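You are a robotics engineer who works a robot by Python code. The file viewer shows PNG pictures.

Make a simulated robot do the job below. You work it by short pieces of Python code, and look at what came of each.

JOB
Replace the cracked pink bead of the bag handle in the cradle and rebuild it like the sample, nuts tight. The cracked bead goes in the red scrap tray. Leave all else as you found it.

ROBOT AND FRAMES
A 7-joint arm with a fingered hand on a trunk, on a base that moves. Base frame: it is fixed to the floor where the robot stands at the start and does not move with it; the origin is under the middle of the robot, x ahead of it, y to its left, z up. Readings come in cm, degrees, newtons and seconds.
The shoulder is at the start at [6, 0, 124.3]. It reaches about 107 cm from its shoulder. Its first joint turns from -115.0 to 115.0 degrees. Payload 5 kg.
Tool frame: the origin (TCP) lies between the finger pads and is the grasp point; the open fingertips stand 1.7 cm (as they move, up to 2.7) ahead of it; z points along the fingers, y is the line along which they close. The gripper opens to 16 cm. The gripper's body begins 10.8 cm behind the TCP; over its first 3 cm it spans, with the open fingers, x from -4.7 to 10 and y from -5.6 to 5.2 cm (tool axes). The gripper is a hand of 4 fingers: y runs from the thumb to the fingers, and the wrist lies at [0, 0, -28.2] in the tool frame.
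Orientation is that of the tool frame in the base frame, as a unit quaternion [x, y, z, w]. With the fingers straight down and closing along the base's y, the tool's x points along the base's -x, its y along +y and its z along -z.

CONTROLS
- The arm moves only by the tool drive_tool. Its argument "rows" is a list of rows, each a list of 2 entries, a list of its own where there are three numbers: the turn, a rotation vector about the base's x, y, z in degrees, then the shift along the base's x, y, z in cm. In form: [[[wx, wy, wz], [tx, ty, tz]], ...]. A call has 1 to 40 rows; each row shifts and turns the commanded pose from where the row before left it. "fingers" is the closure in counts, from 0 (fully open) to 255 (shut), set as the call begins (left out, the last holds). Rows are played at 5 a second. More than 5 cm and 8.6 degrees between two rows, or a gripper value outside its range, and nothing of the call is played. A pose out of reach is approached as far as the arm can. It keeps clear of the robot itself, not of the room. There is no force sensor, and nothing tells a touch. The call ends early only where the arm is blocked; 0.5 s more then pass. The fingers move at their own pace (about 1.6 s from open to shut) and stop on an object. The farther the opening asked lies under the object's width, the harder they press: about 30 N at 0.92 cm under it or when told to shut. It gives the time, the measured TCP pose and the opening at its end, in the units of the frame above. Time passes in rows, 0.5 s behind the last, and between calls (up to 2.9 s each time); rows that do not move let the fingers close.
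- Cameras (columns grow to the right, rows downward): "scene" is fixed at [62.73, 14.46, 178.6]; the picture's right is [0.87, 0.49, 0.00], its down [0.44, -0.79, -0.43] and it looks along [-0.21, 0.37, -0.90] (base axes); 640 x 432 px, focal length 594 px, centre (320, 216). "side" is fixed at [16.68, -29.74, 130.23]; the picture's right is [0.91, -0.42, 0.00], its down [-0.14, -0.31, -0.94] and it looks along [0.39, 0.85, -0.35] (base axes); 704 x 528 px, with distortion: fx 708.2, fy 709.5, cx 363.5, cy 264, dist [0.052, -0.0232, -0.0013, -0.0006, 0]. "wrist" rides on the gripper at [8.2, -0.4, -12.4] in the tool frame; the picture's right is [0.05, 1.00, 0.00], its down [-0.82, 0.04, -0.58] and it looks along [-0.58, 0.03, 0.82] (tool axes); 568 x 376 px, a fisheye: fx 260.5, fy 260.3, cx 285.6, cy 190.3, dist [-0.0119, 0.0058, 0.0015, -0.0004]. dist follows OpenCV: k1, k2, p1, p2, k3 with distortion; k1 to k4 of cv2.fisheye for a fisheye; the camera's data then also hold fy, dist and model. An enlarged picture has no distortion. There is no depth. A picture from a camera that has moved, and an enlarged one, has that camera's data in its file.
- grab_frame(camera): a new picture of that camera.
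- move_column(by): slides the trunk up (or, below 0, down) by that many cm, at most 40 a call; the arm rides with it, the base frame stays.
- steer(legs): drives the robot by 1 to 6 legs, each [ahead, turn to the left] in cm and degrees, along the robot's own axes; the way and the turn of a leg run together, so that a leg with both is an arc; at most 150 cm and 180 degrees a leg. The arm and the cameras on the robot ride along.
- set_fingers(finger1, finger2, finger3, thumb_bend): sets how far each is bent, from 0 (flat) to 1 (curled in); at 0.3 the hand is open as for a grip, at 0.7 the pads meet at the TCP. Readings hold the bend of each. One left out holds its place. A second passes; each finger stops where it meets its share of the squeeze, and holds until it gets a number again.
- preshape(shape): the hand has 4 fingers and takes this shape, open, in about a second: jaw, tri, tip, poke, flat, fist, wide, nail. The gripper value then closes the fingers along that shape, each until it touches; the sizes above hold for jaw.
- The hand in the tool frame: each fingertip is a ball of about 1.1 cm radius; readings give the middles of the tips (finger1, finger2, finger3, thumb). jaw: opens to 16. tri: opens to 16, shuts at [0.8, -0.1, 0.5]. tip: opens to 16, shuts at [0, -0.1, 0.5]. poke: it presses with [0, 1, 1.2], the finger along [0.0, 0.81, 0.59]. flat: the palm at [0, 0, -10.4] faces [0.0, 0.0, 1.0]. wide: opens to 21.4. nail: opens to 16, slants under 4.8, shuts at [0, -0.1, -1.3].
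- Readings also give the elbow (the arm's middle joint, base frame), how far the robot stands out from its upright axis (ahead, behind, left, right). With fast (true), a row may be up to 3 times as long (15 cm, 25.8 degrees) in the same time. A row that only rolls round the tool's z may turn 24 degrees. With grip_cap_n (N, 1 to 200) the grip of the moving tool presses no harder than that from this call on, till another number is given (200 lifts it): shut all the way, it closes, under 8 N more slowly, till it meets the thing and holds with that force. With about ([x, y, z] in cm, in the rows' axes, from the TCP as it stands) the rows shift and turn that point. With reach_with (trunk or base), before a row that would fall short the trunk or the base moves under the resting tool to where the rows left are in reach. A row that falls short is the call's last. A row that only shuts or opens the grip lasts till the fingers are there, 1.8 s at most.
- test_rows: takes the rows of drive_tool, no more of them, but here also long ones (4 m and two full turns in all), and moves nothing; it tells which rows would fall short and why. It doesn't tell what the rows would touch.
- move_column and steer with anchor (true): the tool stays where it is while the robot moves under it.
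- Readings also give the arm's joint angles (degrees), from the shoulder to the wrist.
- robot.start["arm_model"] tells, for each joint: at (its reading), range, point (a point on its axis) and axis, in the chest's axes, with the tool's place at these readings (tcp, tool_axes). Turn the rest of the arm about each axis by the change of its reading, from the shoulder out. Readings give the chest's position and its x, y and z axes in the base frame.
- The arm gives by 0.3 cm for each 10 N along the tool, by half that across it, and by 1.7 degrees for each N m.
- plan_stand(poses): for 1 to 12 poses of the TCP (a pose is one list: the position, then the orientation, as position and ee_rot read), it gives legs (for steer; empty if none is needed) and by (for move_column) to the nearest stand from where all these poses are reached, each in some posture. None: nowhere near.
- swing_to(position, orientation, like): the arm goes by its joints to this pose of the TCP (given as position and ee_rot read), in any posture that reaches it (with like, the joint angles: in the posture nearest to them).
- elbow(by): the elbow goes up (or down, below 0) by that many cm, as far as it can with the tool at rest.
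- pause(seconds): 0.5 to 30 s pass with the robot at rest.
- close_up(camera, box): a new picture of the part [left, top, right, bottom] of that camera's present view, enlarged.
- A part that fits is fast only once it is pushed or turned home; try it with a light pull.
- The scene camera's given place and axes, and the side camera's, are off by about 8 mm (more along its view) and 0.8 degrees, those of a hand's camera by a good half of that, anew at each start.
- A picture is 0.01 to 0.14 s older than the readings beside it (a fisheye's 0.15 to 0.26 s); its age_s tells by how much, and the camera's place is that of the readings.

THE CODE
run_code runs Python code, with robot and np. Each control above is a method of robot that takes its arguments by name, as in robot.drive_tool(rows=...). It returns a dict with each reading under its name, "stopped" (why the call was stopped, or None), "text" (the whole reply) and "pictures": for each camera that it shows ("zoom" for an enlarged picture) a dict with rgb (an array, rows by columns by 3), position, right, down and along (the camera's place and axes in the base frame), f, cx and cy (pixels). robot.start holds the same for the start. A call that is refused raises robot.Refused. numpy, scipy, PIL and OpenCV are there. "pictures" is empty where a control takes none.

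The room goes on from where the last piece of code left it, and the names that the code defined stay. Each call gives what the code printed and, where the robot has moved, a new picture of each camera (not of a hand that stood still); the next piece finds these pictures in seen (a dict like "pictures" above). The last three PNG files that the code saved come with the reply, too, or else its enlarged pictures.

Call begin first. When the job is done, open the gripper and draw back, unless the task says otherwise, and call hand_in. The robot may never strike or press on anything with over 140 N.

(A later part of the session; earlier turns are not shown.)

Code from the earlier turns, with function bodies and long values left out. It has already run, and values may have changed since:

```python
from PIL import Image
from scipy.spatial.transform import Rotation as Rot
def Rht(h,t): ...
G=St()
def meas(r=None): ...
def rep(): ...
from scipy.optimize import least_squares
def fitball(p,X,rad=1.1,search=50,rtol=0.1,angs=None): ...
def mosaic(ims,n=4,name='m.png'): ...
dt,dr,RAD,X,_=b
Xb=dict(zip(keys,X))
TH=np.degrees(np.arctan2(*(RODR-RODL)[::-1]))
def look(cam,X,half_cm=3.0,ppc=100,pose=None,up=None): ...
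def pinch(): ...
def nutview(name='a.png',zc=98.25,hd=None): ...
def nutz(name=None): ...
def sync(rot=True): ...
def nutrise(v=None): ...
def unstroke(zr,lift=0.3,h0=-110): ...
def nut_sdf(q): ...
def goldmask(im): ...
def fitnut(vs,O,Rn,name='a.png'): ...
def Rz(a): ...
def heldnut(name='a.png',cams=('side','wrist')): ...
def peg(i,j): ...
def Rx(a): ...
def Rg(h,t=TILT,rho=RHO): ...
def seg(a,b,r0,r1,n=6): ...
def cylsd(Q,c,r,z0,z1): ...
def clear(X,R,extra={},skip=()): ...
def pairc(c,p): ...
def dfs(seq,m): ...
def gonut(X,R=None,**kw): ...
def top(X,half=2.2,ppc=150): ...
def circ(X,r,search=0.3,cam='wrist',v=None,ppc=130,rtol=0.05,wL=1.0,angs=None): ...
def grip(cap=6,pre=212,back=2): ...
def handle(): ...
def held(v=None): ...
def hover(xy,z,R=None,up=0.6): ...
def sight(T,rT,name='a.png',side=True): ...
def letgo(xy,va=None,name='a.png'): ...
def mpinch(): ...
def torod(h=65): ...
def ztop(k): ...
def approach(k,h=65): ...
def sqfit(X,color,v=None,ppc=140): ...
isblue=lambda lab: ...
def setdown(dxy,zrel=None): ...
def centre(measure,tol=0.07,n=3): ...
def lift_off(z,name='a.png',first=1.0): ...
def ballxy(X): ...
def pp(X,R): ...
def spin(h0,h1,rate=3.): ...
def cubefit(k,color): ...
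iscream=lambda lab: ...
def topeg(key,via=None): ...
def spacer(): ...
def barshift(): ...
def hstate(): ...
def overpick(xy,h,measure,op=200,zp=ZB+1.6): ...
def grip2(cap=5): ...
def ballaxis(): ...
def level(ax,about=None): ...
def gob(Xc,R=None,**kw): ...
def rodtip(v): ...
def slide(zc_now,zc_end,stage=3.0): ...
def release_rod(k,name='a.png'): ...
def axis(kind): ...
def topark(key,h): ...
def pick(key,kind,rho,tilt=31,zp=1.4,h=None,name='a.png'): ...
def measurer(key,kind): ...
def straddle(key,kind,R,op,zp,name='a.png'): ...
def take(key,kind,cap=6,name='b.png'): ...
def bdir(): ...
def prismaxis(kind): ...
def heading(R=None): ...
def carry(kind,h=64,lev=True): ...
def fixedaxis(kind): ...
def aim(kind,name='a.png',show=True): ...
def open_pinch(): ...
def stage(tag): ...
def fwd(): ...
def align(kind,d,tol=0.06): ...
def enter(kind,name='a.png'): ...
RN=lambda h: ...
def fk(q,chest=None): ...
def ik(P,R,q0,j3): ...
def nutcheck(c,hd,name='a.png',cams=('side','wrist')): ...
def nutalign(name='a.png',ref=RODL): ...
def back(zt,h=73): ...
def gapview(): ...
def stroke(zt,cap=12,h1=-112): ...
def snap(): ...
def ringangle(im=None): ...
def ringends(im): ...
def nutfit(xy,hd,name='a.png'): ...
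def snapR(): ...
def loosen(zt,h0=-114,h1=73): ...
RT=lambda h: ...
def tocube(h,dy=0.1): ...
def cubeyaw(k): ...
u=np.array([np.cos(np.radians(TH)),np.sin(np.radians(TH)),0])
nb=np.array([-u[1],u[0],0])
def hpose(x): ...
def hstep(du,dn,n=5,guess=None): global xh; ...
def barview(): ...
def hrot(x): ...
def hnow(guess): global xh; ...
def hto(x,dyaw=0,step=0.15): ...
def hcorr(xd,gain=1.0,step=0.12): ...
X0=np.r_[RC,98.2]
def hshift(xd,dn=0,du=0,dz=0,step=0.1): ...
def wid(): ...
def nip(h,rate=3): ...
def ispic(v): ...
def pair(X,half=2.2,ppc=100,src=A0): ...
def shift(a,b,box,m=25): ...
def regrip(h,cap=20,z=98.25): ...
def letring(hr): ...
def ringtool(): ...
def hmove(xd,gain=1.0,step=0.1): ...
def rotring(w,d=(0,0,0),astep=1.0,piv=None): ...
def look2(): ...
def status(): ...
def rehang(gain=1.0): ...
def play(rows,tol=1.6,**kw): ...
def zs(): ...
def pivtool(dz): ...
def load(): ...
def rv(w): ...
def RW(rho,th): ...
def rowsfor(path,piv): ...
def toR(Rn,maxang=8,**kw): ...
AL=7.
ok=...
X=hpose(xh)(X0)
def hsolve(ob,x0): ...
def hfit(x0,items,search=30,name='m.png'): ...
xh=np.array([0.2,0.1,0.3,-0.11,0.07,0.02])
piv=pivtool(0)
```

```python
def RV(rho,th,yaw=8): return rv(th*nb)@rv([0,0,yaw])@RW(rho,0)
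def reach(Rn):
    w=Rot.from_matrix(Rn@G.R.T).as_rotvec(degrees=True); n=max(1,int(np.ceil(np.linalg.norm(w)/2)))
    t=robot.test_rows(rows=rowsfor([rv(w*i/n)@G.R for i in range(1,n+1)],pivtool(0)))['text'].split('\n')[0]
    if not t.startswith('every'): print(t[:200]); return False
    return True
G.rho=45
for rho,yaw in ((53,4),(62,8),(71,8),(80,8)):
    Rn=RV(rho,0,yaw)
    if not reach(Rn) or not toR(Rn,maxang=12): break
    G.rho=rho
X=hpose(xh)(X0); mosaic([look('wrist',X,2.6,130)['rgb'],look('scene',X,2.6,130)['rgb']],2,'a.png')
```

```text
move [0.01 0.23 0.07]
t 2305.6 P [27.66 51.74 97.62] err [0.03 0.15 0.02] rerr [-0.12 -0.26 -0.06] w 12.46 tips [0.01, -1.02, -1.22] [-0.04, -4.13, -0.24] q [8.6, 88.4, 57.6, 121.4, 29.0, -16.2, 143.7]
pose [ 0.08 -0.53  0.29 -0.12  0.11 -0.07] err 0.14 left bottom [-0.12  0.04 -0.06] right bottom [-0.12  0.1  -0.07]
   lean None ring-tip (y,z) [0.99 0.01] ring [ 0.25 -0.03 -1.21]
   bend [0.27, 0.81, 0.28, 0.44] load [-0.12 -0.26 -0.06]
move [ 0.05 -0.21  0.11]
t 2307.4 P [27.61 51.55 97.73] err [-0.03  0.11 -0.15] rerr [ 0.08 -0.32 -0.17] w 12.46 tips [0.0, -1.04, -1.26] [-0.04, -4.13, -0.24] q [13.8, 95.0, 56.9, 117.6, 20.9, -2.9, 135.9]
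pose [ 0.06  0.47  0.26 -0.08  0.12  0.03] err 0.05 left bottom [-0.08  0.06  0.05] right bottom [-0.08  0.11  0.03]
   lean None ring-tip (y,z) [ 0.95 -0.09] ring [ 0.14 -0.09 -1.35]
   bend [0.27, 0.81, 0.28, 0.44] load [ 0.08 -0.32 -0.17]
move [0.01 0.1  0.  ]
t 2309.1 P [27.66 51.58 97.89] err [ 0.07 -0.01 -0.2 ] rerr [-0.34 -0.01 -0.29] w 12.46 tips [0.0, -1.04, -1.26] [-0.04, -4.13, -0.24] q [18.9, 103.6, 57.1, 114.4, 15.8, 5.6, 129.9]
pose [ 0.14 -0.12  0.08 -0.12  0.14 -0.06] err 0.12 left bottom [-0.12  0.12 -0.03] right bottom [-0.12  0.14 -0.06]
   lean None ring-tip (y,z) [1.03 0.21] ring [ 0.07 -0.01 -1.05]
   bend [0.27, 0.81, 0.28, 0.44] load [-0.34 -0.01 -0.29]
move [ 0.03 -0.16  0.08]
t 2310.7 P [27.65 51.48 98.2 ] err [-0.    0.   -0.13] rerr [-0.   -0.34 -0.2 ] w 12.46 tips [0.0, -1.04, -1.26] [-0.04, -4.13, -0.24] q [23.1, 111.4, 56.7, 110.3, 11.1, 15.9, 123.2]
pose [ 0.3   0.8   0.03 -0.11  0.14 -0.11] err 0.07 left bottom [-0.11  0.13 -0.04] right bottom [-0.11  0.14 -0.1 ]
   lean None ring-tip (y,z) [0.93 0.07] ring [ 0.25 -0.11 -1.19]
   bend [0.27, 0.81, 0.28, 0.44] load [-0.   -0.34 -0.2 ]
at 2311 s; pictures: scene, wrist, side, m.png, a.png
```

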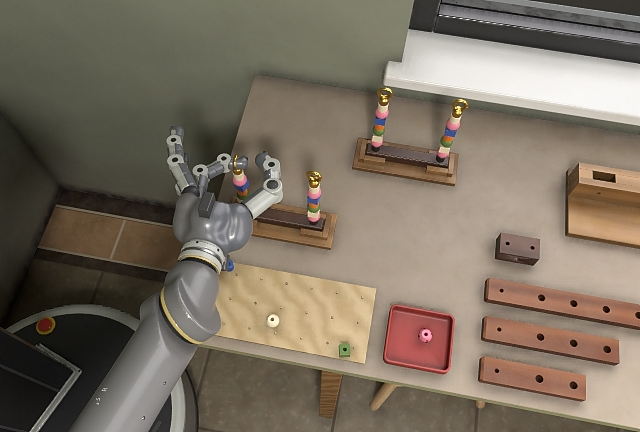

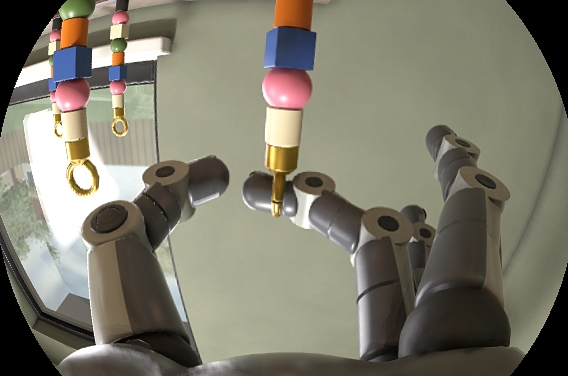

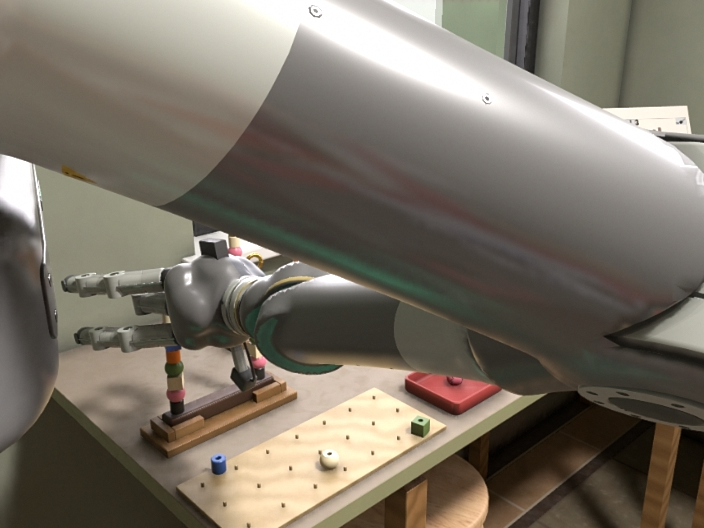

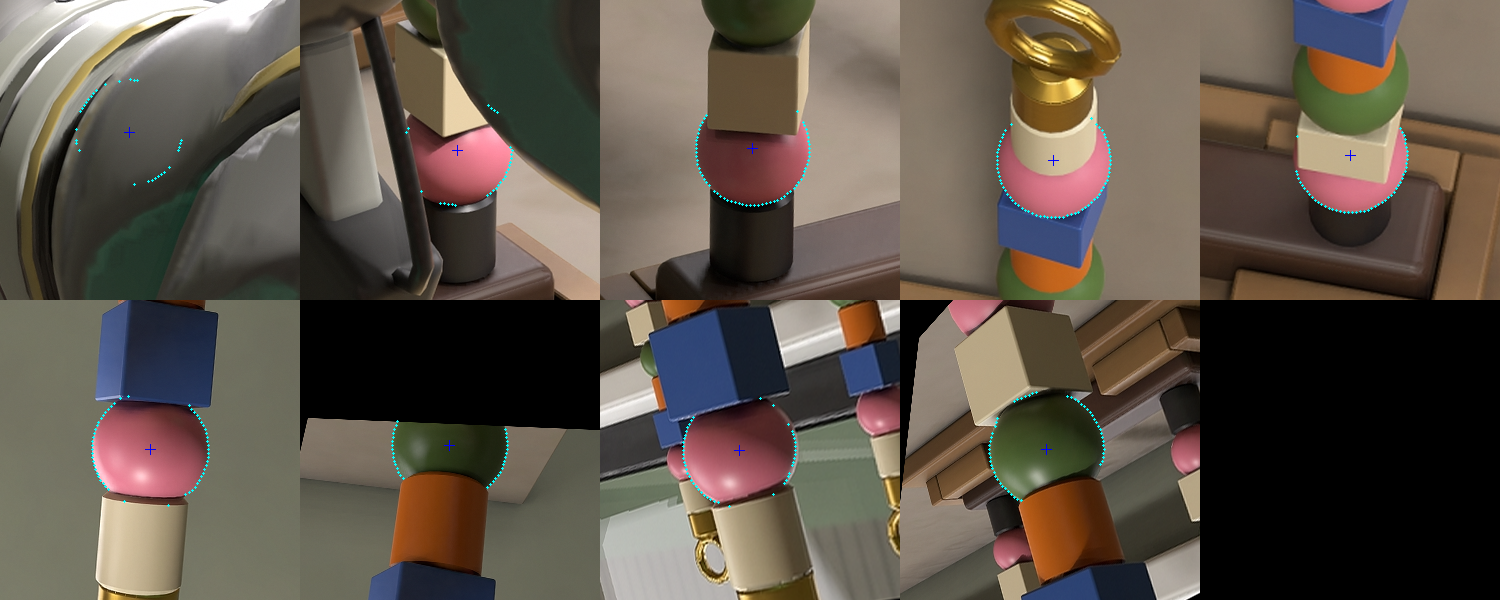

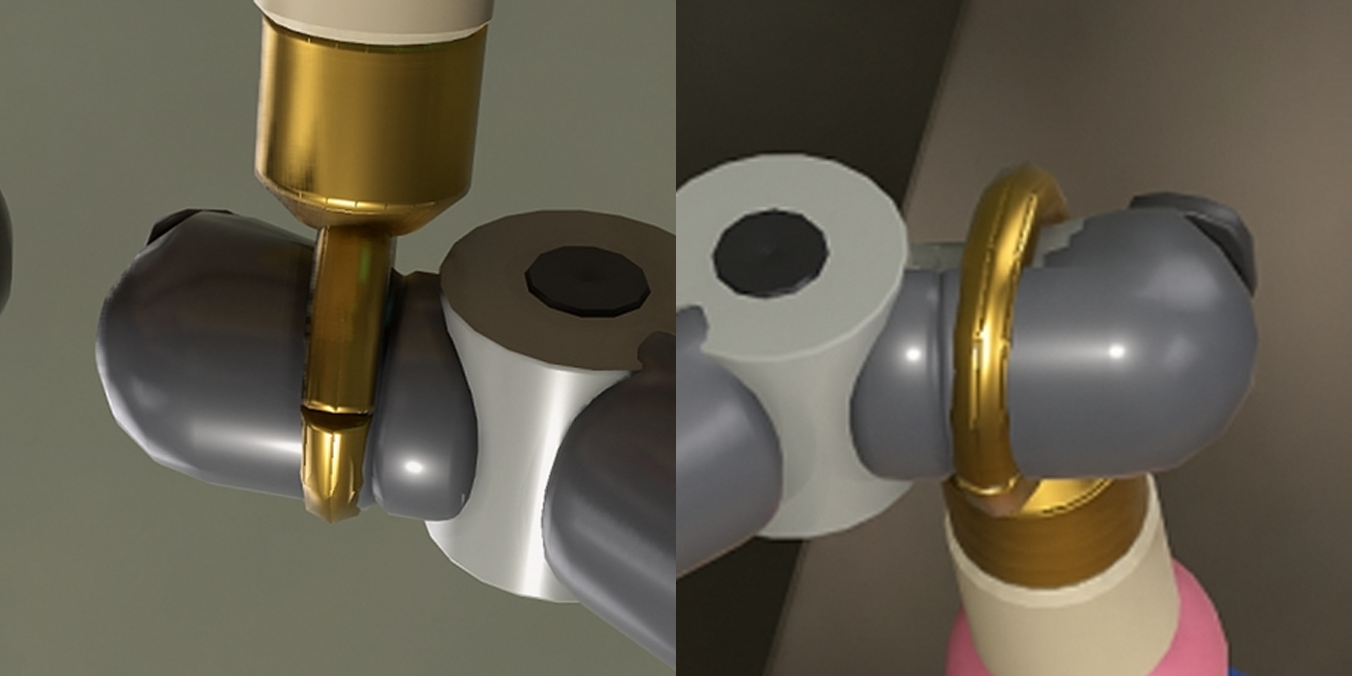

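```python
IT2=[('lowR','side'),('lowL','side'),('pinkR','scene'),('lowR','scene'),('pinkL','scene'),('pinkL','wrist'),('pinkR','wrist'),('greenR','wrist')]
HANG=[0,0,0,-0.1,0.05,0.15]; G.th=0
def view2():
    X=hpose(xh)(X0); return np.vstack([look('wrist',X,2.6,80)['rgb'],look('scene',X,2.6,80)['rgb']])
def pry(th):
    Rn=RV(G.rho,th)
    if not reach(Rn): return False
    ok=toR(Rn,maxang=12); G.th=th; print('   theta',th); return ok
ims=[]
for th in (8,16,24,31):
    ok=pry(th); ims.append(view2())
    if not ok or np.linalg.norm(load())>2.2: break
mosaic(ims,len(ims),'a.png')
```

```text
move [-0.09  0.18  0.19]
t 2312.2 P [27.53 51.72 98.46] err [ 0.01  0.1  -0.08] rerr [ 0.05 -0.15 -0.46] w 12.46 tips [0.07, -1.04, -1.31] [-0.04, -4.13, -0.24] q [21.1, 109.5, 56.4, 109.3, 15.0, 18.5, 127.7]
pose [ 0.57  0.22  0.22 -0.07  0.14  0.14] err 0.07 left bottom [-0.07  0.09  0.28] right bottom [-0.07  0.13  0.15]
   lean None ring-tip (y,z) [ 0.76 -0.01] ring [ 0.18 -0.28 -1.32]
   bend [0.27, 0.81, 0.28, 0.44] load [ 0.05 -0.15 -0.46]
   theta 8
move [-0.22  0.03 -0.13]
t 2313.9 P [27.37 51.62 98.44] err [ 0.07  0.03 -0.02] rerr [-0.21 -0.43 -0.33] w 12.46 tips [0.03, -1.02, -1.39] [-0.04, -4.13, -0.24] q [19.7, 107.7, 55.4, 108.7, 18.6, 20.8, 132.0]
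pose [ 0.2   0.16  0.47 -0.09  0.13  0.1 ] err 0.21 left bottom [-0.09  0.02  0.15] right bottom [-0.09  0.12  0.1 ]
   lean None ring-tip (y,z) [0.69 0.07] ring [ 0.24 -0.33 -1.32]
   bend [0.27, 0.82, 0.28, 0.44] load [-0.21 -0.43 -0.33]
   theta 16
move [-0.07  0.09  0.  ]
t 2315.5 P [27.27 51.57 98.58] err [ 0.05 -0.08  0.07] rerr [-0.16 -0.4  -0.2 ] w 12.48 tips [0.06, -1.22, -1.39] [0.05, -4.23, -0.08] q [17.9, 105.9, 54.4, 107.5, 21.8, 24.2, 136.3]
pose [ 0.23 -0.12  0.54 -0.09  0.09  0.09] err 0.11 left bottom [-0.09 -0.04  0.14] right bottom [-0.09  0.07  0.09]
   lean None ring-tip (y,z) [0.73 0.12] ring [ 0.27 -0.49 -1.27]
   bend [0.27, 0.82, 0.28, 0.44] load [-0.16 -0.4  -0.2 ]
   theta 24
move [-0.08  0.05  0.01]
t 2317.1 P [27.14 51.66 98.5 ] err [-0.02 -0.02 -0.07] rerr [-0.02 -0.28 -0.14] w 12.46 tips [-0.05, -1.39, -1.55] [0.05, -4.23, -0.08] q [16.2, 104.6, 53.5, 106.4, 24.4, 27.2, 140.1]
pose [ 0.88  0.32  0.17 -0.07  0.15 -0.13] err 0.11 left bottom [-0.07  0.11  0.09] right bottom [-0.07  0.15 -0.1 ]
   lean None ring-tip (y,z) [0.62 0.12] ring [ 0.05 -0.77 -1.43]
   bend [0.27, 0.83, 0.28, 0.44] load [-0.02 -0.28 -0.14]
   theta 31
at 2317 s; pictures: scene, wrist, side, m.png, a.png
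```

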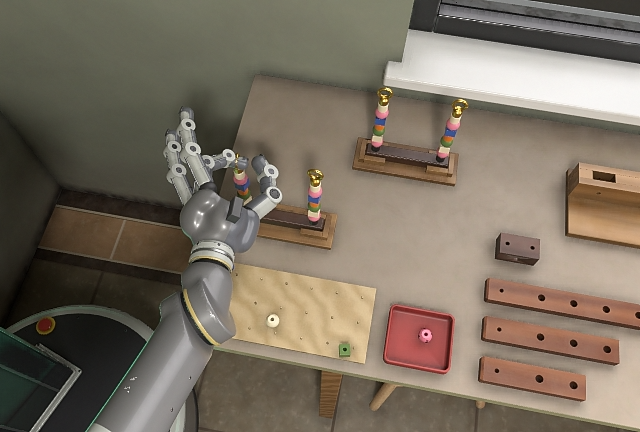

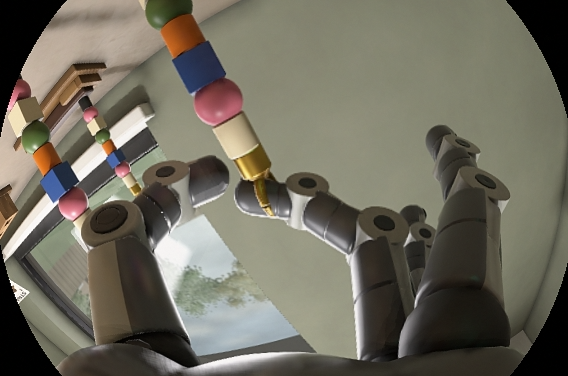

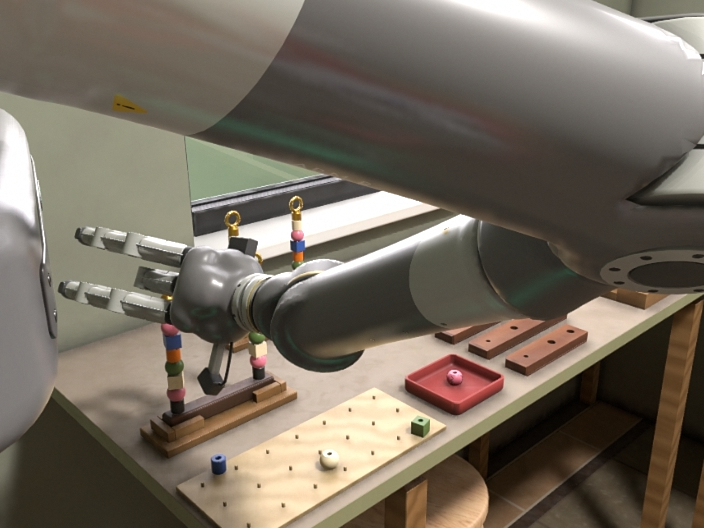

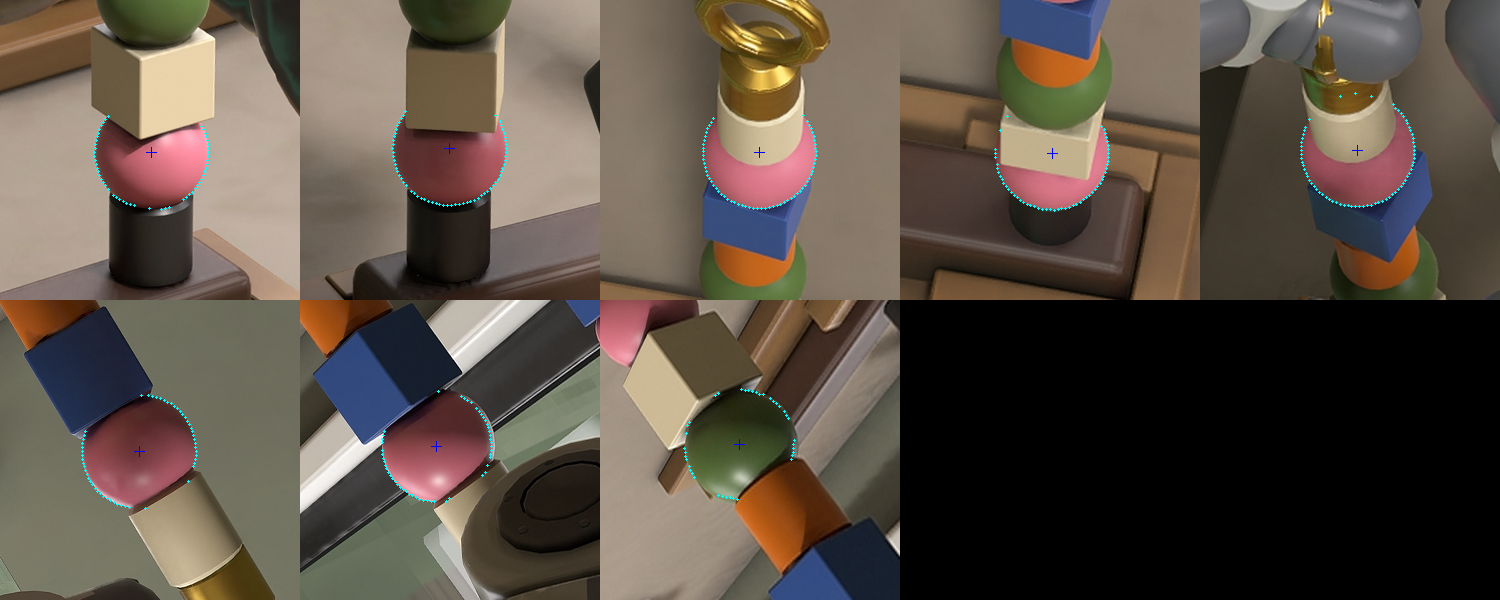

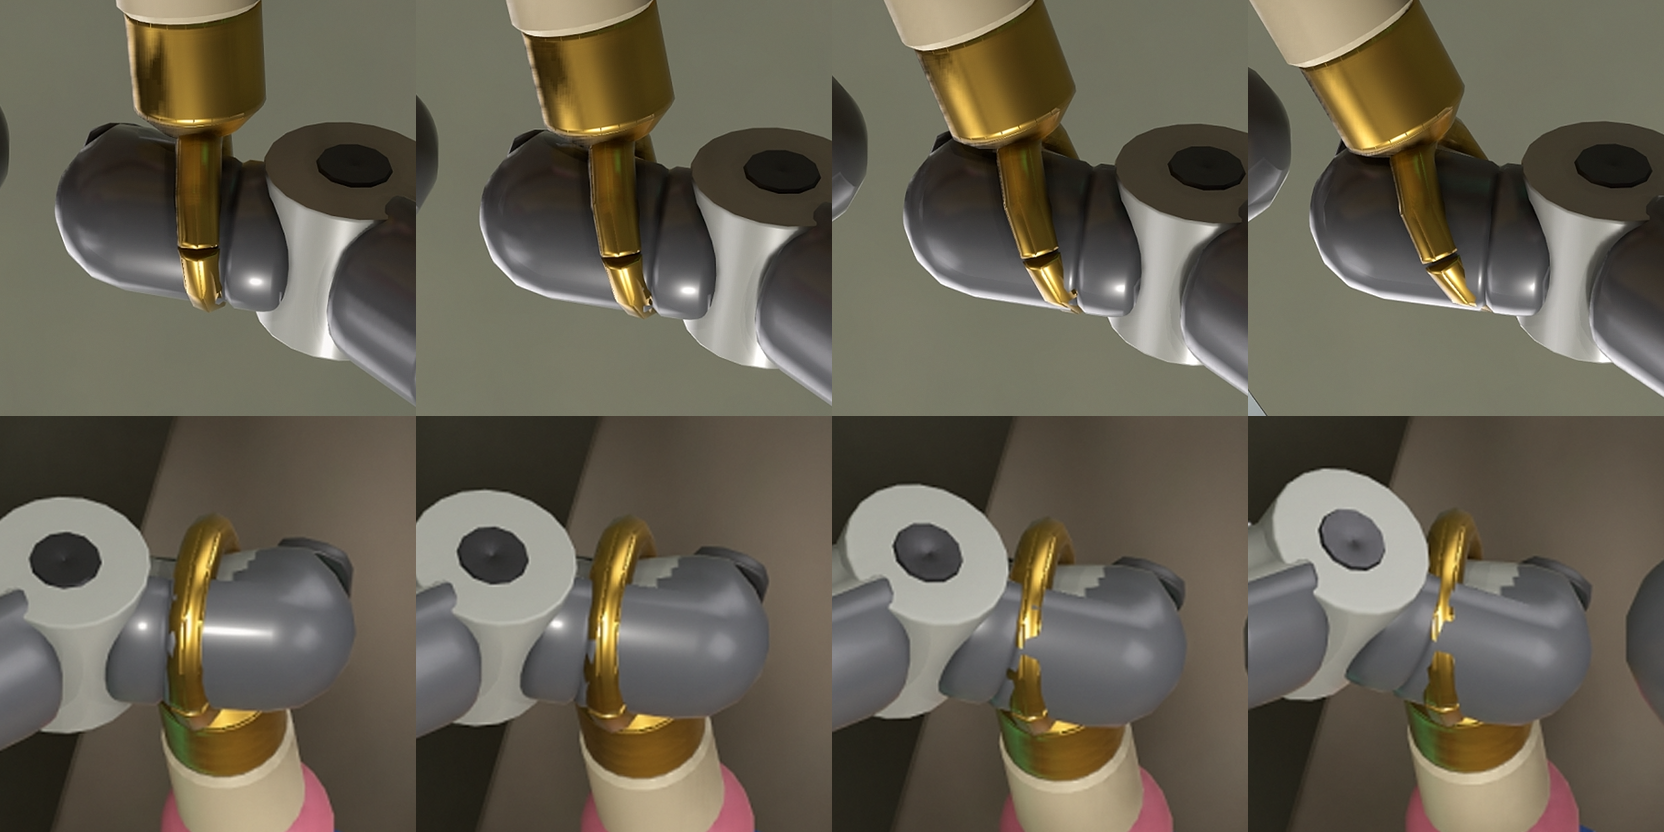

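```python
import inspect
ims=[view2()]
for th in [37,43]:
    if not pry(th): break
    ims.append(view2())
mosaic(ims,3)
Image.fromarray(zs()).save('z.png')
```

```text
move [-0.32  0.04  0.07]
t 2318.4 P [26.94 51.68 98.68] err [ 0.07  0.05 -0.04] rerr [-0.01 -0.61 -0.07] w 12.45 tips [0.03, -1.62, -1.77] [0.05, -4.23, -0.08] q [15.1, 103.3, 52.5, 106.0, 26.6, 29.5, 143.5]
pose [ 0.66  0.09  0.67 -0.12  0.11 -0.06] err 0.19 left bottom [-0.12 -0.05  0.1 ] right bottom [-0.12  0.09 -0.04]
   lean None ring-tip (y,z) [0.73 0.17] ring [ 0.1  -0.89 -1.6 ]
   bend [0.27, 0.84, 0.28, 0.44] load [-0.01 -0.61 -0.07]
   theta 37
move [-0.2   0.13  0.05]
t 2319.9 P [26.82 51.81 99.05] err [0.13 0.1  0.19] rerr [ 0.9  -2.36 -0.11] w 12.47 tips [-0.01, -1.75, -1.9] [0.04, -4.13, -0.03] q [14.0, 102.7, 52.0, 105.4, 28.0, 31.5, 145.5]
   drop ('greenR', 'wrist') 0.3
   drop ('pinkR', 'wrist') 0.27
pose [-0.27  0.25 -0.79  0.04  0.04 -0.04] err 0.11 left bottom [ 0.04  0.23 -0.11] right bottom [ 0.04  0.06 -0.05]
   lean None ring-tip (y,z) [0.57 0.43] ring [ 0.51 -1.18 -1.47]
   bend [0.27, 0.85, 0.28, 0.44] load [ 0.9  -2.36 -0.11]
   theta 43
at 2321 s; pictures: scene, wrist, side, m.png, z.png
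```

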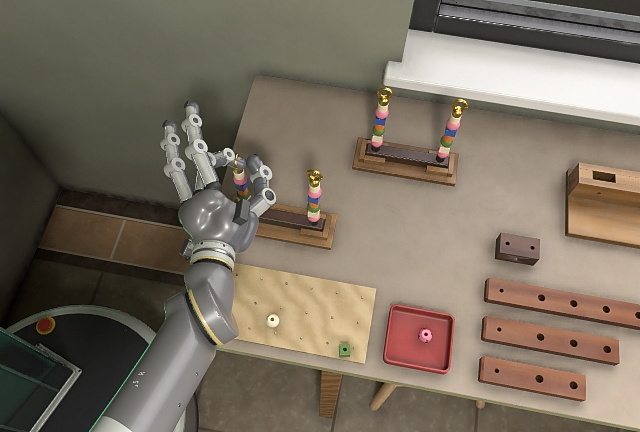

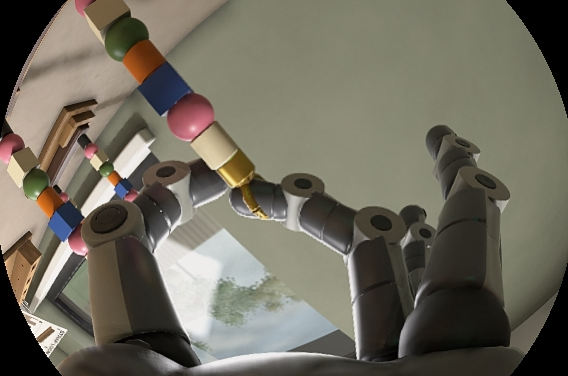

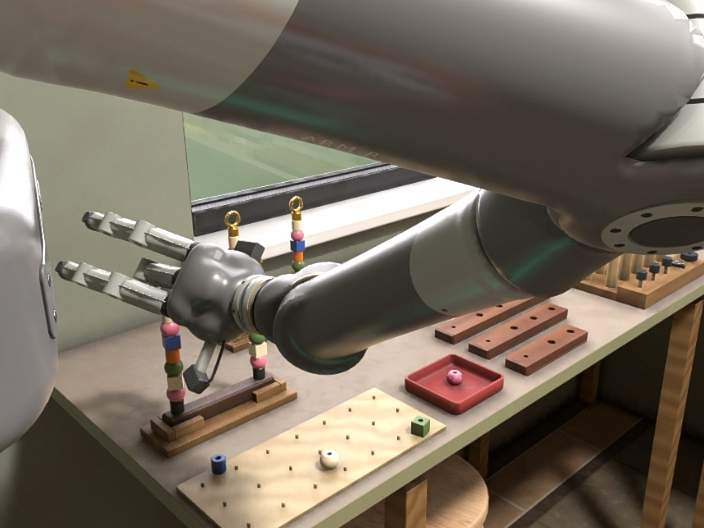

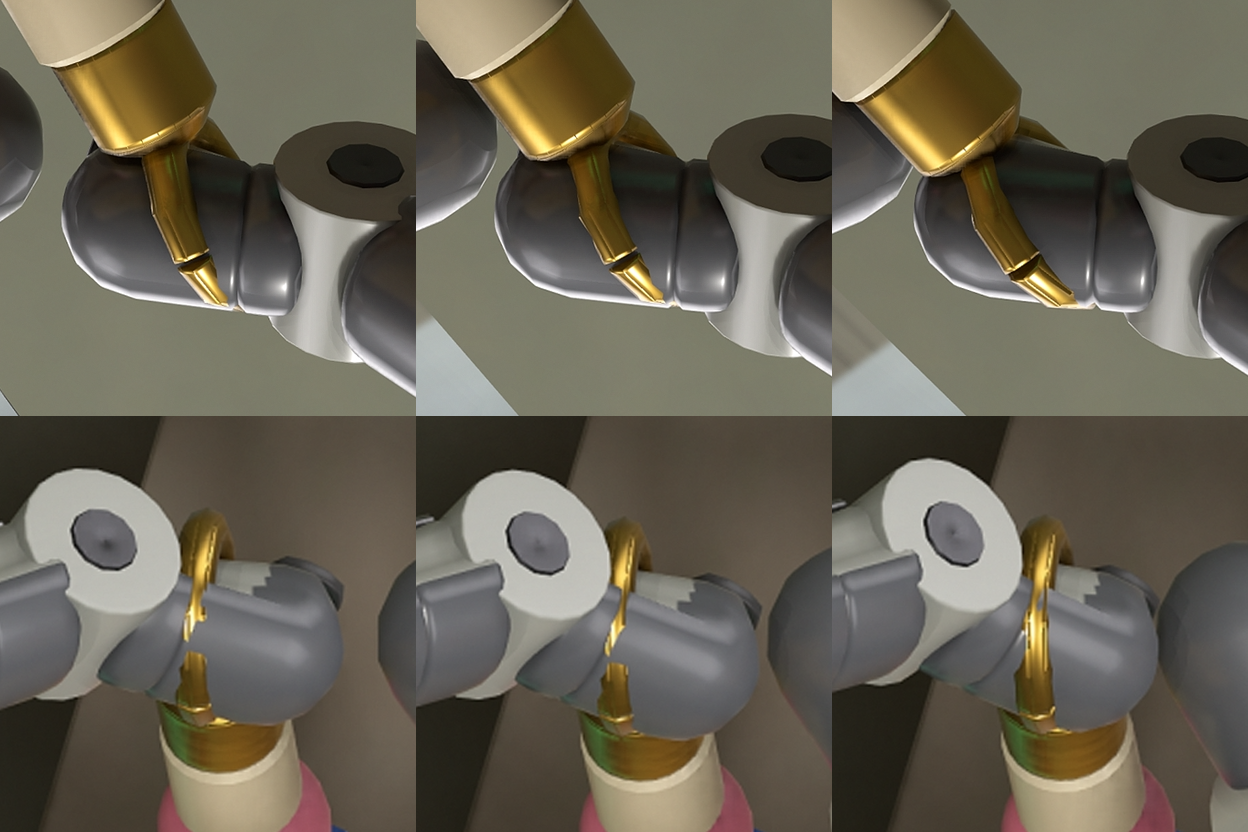

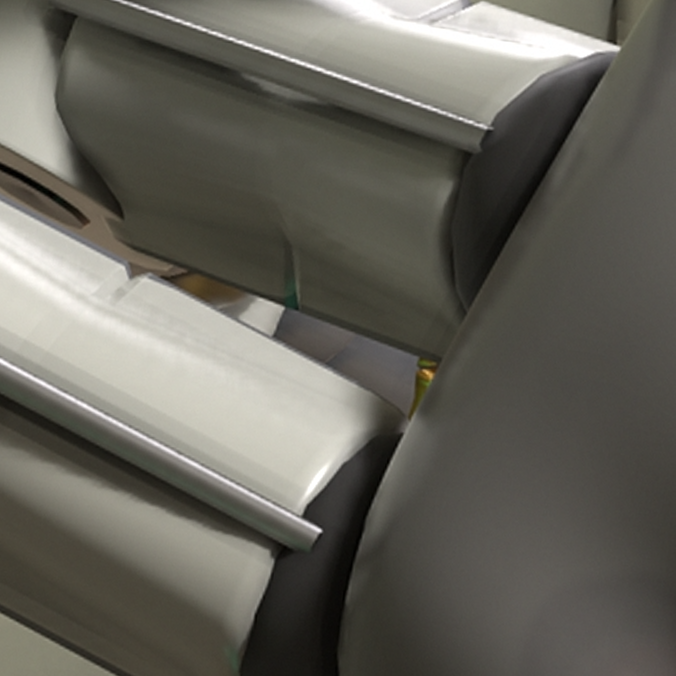

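```python
ims=[]
G.r=robot.set_fingers(thumb_bend=0.36); print(G.r['bend'],G.r['fingertips'],load(),np.round(meas()[0]-G.P,2))
ims.append(view2())
for k in range(3):
    G.r=robot.pause(seconds=4); print(G.r['bend'],G.r['fingertips'][1],load(),np.round(meas()[0]-G.P,2))
ims.append(view2()); status()
mosaic(ims,2)
```

```text
[0.27, 0.84, 0.28, 0.33] [[2.98, 9.45, 0.42], [0.03, -1.59, -1.69], [-2.98, 9.39, 0.4], [-0.01, -7.61, 0.38]] [-0.19 -0.32  0.1 ] [-0.11 -0.05 -0.02]
[0.27, 0.84, 0.28, 0.35] [0.03, -1.59, -1.69] [-0.19 -0.32  0.1 ] [-0.1  -0.05 -0.03]
[0.27, 0.84, 0.28, 0.33] [0.03, -1.59, -1.69] [-0.19 -0.32  0.1 ] [-0.1  -0.04 -0.03]
[0.27, 0.84, 0.28, 0.34] [0.03, -1.59, -1.69] [-0.19 -0.32  0.1 ] [-0.1  -0.04 -0.03]
pose [ 0.26  0.11 -0.33  0.    0.12 -0.15] err 0.08 left bottom [ 0.    0.2  -0.09] right bottom [ 0.    0.12 -0.15]
   lean None ring-tip (y,z) [0.26 0.21] ring [ 0.02 -1.33 -1.48]
at 2334 s; pictures: scene, wrist, side, m.png
```

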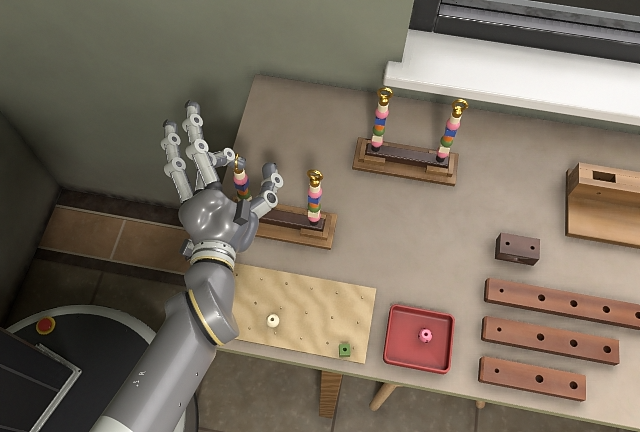

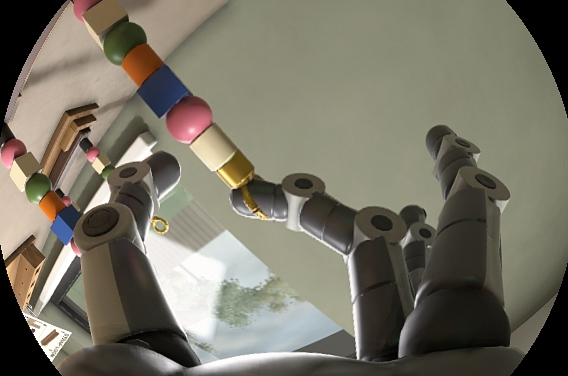

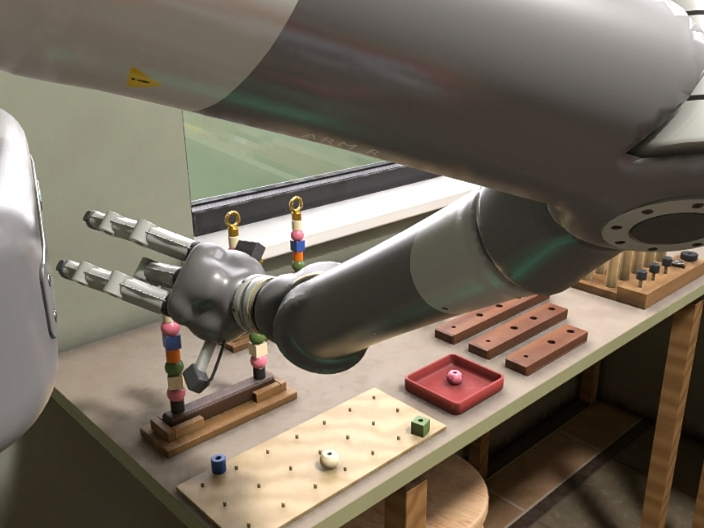

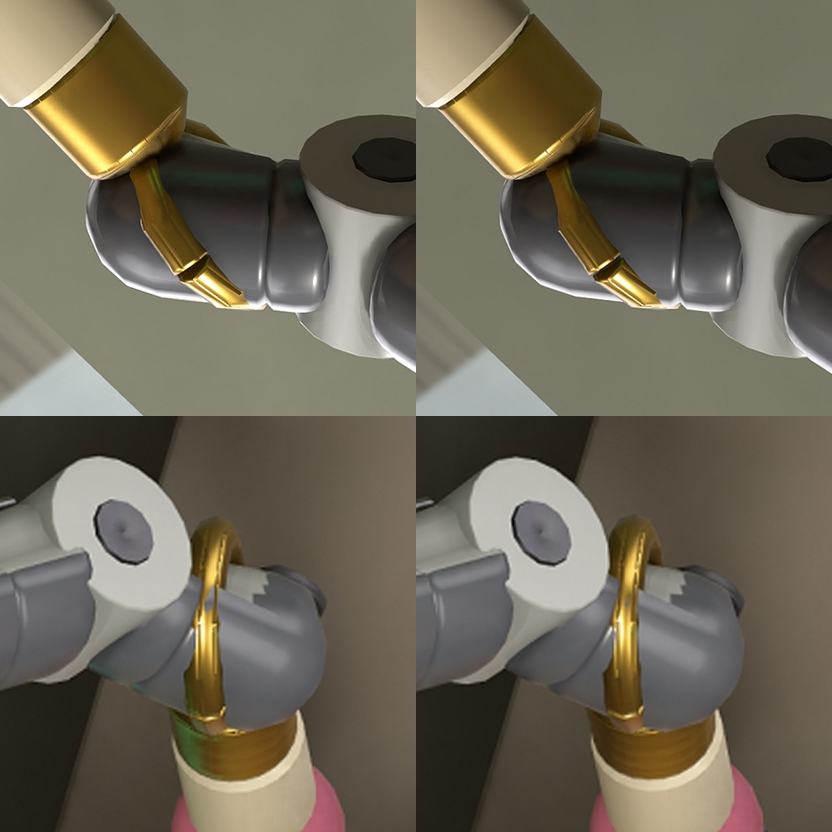

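```python
def settle():
    G.r=robot.pause(seconds=1.5); print('settled',G.r['bend'],G.r['fingertips'][1],load(),np.round(meas()[0]-G.P,2)); return status()
ims=[]
for th in [47,51]:
    if not pry(th): break
    t=settle(); ims.append(view2())
    f=np.array(G.r['fingertips'][1])
    if np.abs(load()).max()>1.5 or (t-f)[1]<-0.3: break
mosaic(ims,2)
```

```text
move [-0.19 -0.11  0.24]
t 2335.1 P [26.66 51.67 99.16] err [ 0.07  0.11 -0.02] rerr [ 0.09 -0.29 -0.06] w 15.63 tips [-0.01, -1.72, -1.91] [-0.01, -7.45, 0.35] q [13.0, 101.4, 50.9, 105.1, 29.7, 34.1, 149.2]
pose [ 0.99  0.61  0.28 -0.07  0.11 -0.09] err 0.05 left bottom [-0.06  0.04  0.15] right bottom [-0.07  0.1  -0.07]
   lean None ring-tip (y,z) [0.28 0.12] ring [-0.03 -1.44 -1.79]
   bend [0.27, 0.85, 0.28, 0.35] load [ 0.09 -0.29 -0.06]
   theta 47
settled [0.27, 0.85, 0.28, 0.33] [0.06, -1.8, -1.92] [ 0.14 -0.36 -0.14] [0.04 0.12 0.  ]
pose [ 0.99  0.72  0.34 -0.07  0.13 -0.1 ] err 0.06 left bottom [-0.06  0.05  0.14] right bottom [-0.07  0.12 -0.07]
   lean None ring-tip (y,z) [0.32 0.08] ring [-0.02 -1.48 -1.84]
move [-0.36  0.23  0.01]
t 2337.7 P [26.24 51.62 99.17] err [ 0.   -0.06 -0.11] rerr [-0.16 -0.58 -0.09] w 15.84 tips [-0.01, -1.86, -1.98] [0.02, -7.58, 0.29] q [12.2, 100.9, 50.4, 105.2, 31.4, 34.7, 151.5]
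pose [ 0.26  0.11  0.34 -0.05  0.15 -0.09] err 0.05 left bottom [-0.05  0.06 -0.02] right bottom [-0.05  0.14 -0.08]
   lean None ring-tip (y,z) [0.18 0.26] ring [-0.16 -1.68 -1.72]
   bend [0.27, 0.86, 0.28, 0.33] load [-0.16 -0.58 -0.09]
   theta 51
settled [0.27, 0.86, 0.28, 0.35] [-0.01, -1.86, -1.98] [-0.16 -0.58 -0.09] [-0.01 -0.08 -0.11]
pose [ 0.41  0.19  0.36 -0.08  0.16 -0.15] err 0.1 left bottom [-0.08  0.07 -0.05] right bottom [-0.08  0.15 -0.14]
   lean None ring-tip (y,z) [0.13 0.26] ring [-0.18 -1.73 -1.72]
at 2339 s; pictures: scene, wrist, side, m.png
```

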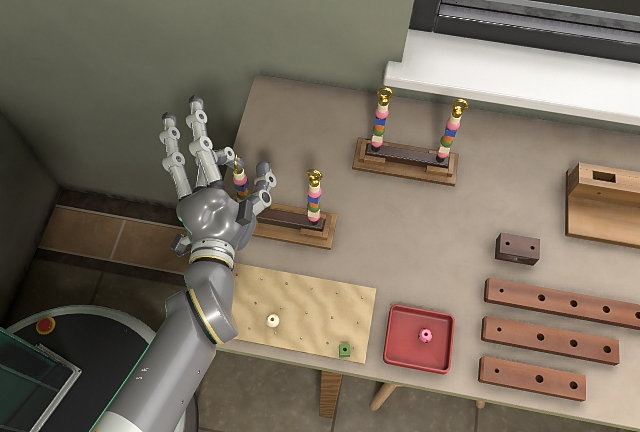

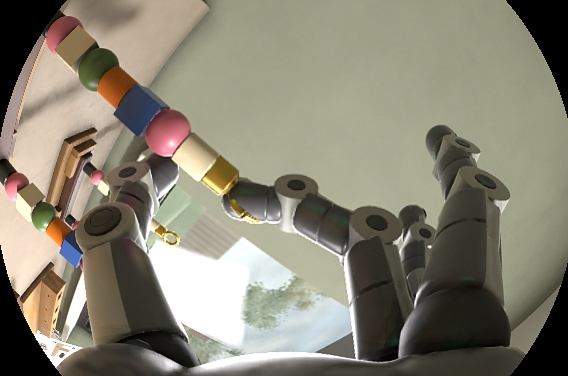

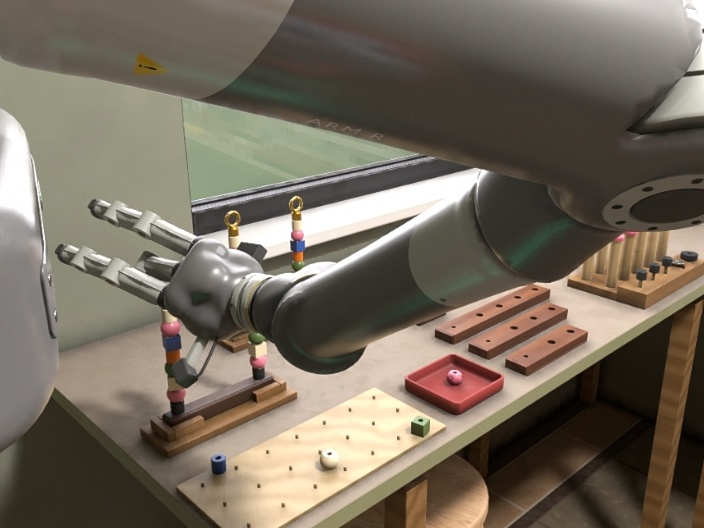

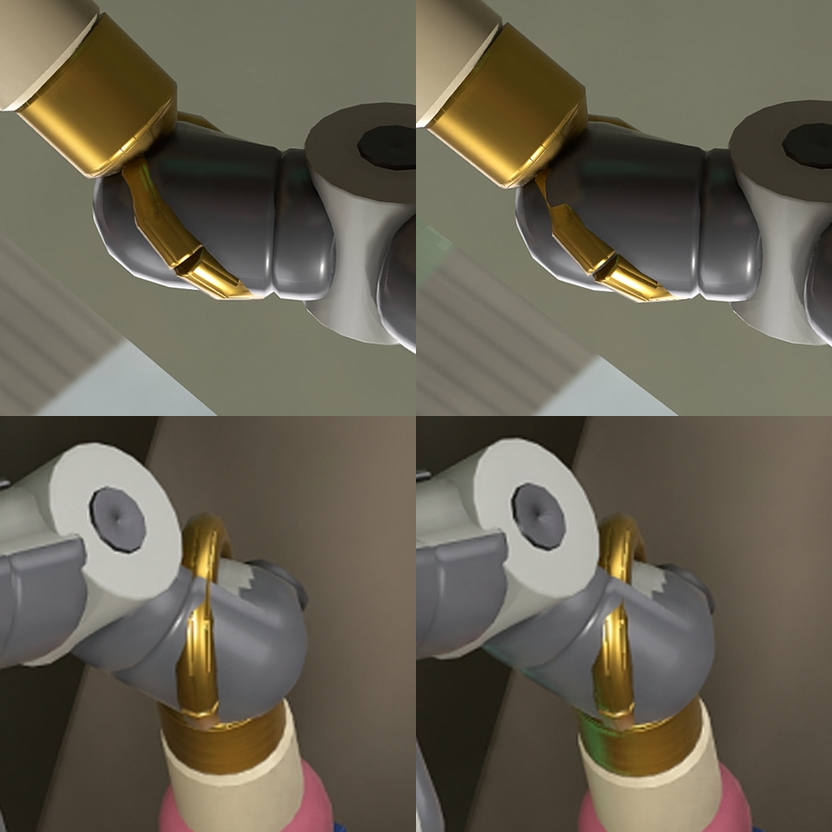

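```python
ims=[]
for th in [55,59]:
    if not pry(th): break
    t=settle(); ims.append(view2())
    f=np.array(G.r['fingertips'][1])
    if np.abs(load()).max()>1.5 or (t-f)[1]<-0.3: break
mosaic(ims,2)
```

```text
move [-0.16  0.04  0.2 ]
t 2340.3 P [26.31 51.67 99.44] err [ 0.16 -0.03 -0.14] rerr [ 0.17 -1.   -0.36] w 15.88 tips [-0.04, -2.06, -2.09] [-0.04, -7.6, 0.3] q [11.1, 99.8, 49.3, 104.8, 33.7, 37.1, 152.2]
pose [ 0.3   0.56  0.29 -0.04  0.21 -0.15] err 0.08 left bottom [-0.04  0.14 -0.08] right bottom [-0.04  0.2  -0.15]
   lean None ring-tip (y,z) [0.18 0.3 ] ring [-0.02 -1.88 -1.79]
   bend [0.27, 0.86, 0.28, 0.34] load [ 0.17 -1.   -0.36]
   theta 55
settled [0.27, 0.86, 0.28, 0.35] [-0.04, -2.06, -2.09] [ 0.22 -0.97 -0.01] [ 0.14 -0.03 -0.14]
pose [ 0.32  0.61  0.28 -0.05  0.2  -0.16] err 0.09 left bottom [-0.05  0.14 -0.09] right bottom [-0.05  0.2  -0.16]
   lean None ring-tip (y,z) [0.17 0.27] ring [-0.02 -1.89 -1.82]
move [-0.16  0.11  0.24]
t 2342.9 P [26.06 51.83 99.87] err [ 0.    0.05 -0.04] rerr [-0.02 -0.15 -0.08] w 15.89 tips [-0.02, -2.15, -2.2] [0.0, -7.68, 0.48] q [9.4, 98.1, 47.8, 104.6, 37.0, 40.0, 153.5]
pose [ 0.95 -0.06  0.17 -0.09  0.07 -0.09] err 0.18 left bottom [-0.08  0.03  0.14] right bottom [-0.09  0.06 -0.06]
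   lean None ring-tip (y,z) [-0.05  0.2 ] ring [-0.33 -2.2  -2.  ]
   bend [0.27, 0.87, 0.28, 0.34] load [-0.02 -0.15 -0.08]
   theta 59
settled [0.27, 0.87, 0.28, 0.35] [-0.02, -2.15, -2.2] [-0.13 -0.18 -0.28] [ 0.01  0.07 -0.04]
pose [ 0.95  0.05  0.15 -0.07  0.08 -0.09] err 0.11 left bottom [-0.07  0.05  0.14] right bottom [-0.07  0.08 -0.06]
   lean None ring-tip (y,z) [-0.06  0.18] ring [-0.33 -2.21 -2.02]
at 2344 s; pictures: scene, wrist, side, m.png
```

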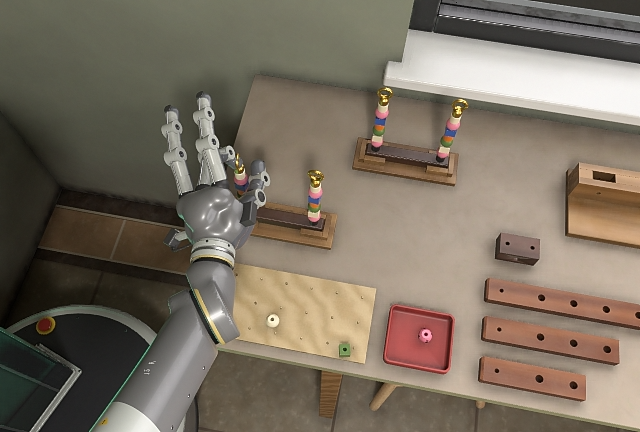

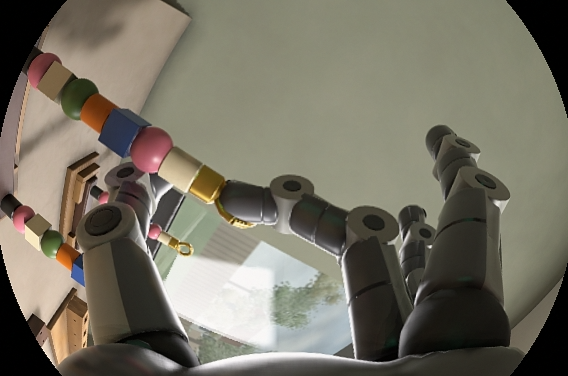

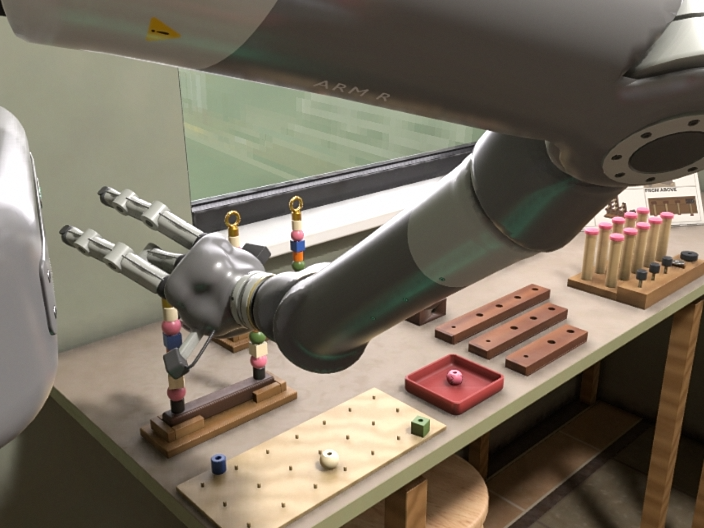

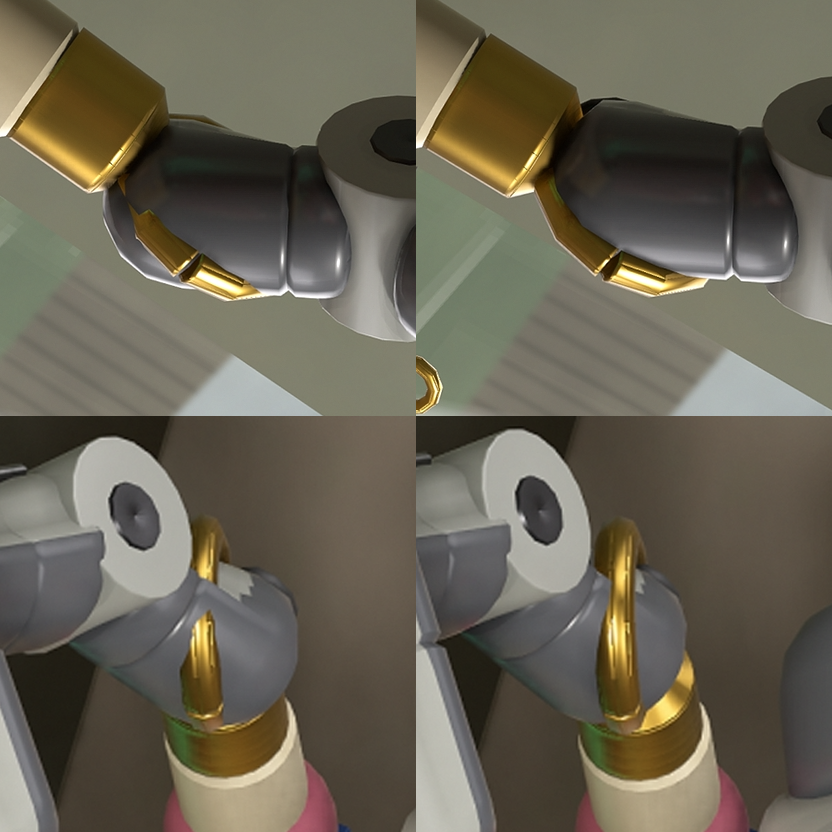

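```python
def shift(d,step=0.1):
    d=np.array(d,float); n=max(1,int(np.ceil(np.linalg.norm(d)/step)))
    play([[[0,0,0],(d/n).tolist()]]*n); rep()
ims=[]
for k in range(2):
    shift(-0.3*u+[0,0,-0.03]); t=settle(); ims.append(view2())
    if abs(xh[0])>1.5: break
mosaic(ims,2)
```

```text
t 2345.7 P [25.86 51.66 99.87] err [ 0.09 -0.03 -0.01] rerr [-0.13 -0.18 -0.28] w 15.87 tips [-0.02, -2.15, -2.2] [-0.02, -7.52, 0.31] q [9.5, 98.3, 47.8, 105.0, 37.1, 39.7, 153.2]
settled [0.27, 0.87, 0.28, 0.34] [0.07, -2.22, -2.2] [-0.13 -0.18 -0.28] [0.12 0.01 0.04]
pose [ 0.54  0.01  0.58 -0.07  0.11  0.01] err 0.06 left bottom [-0.07 -0.03  0.14] right bottom [-0.07  0.09  0.03]
   lean None ring-tip (y,z) [-0.07  0.19] ring [-0.38 -2.29 -2.01]
t 2348.3 P [25.58 51.8  99.73] err [ 0.09  0.21 -0.12] rerr [-0.13 -0.18 -0.28] w 15.88 tips [0.07, -2.22, -2.2] [0.03, -7.68, 0.36] q [9.6, 98.5, 47.8, 105.2, 37.3, 39.4, 152.9]
settled [0.27, 0.87, 0.28, 0.34] [0.07, -2.22, -2.2] [-0.13 -0.26 -0.21] [ 0.1   0.21 -0.12]
pose [-0.28 -0.01  0.65 -0.08  0.14  0.07] err 0.05 left bottom [-0.08 -0.01 -0.  ] right bottom [-0.08  0.13  0.06]
   lean None ring-tip (y,z) [-0.02  0.02] ring [-0.35 -2.24 -2.18]
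at 2350 s; pictures: scene, wrist, side, m.png
```

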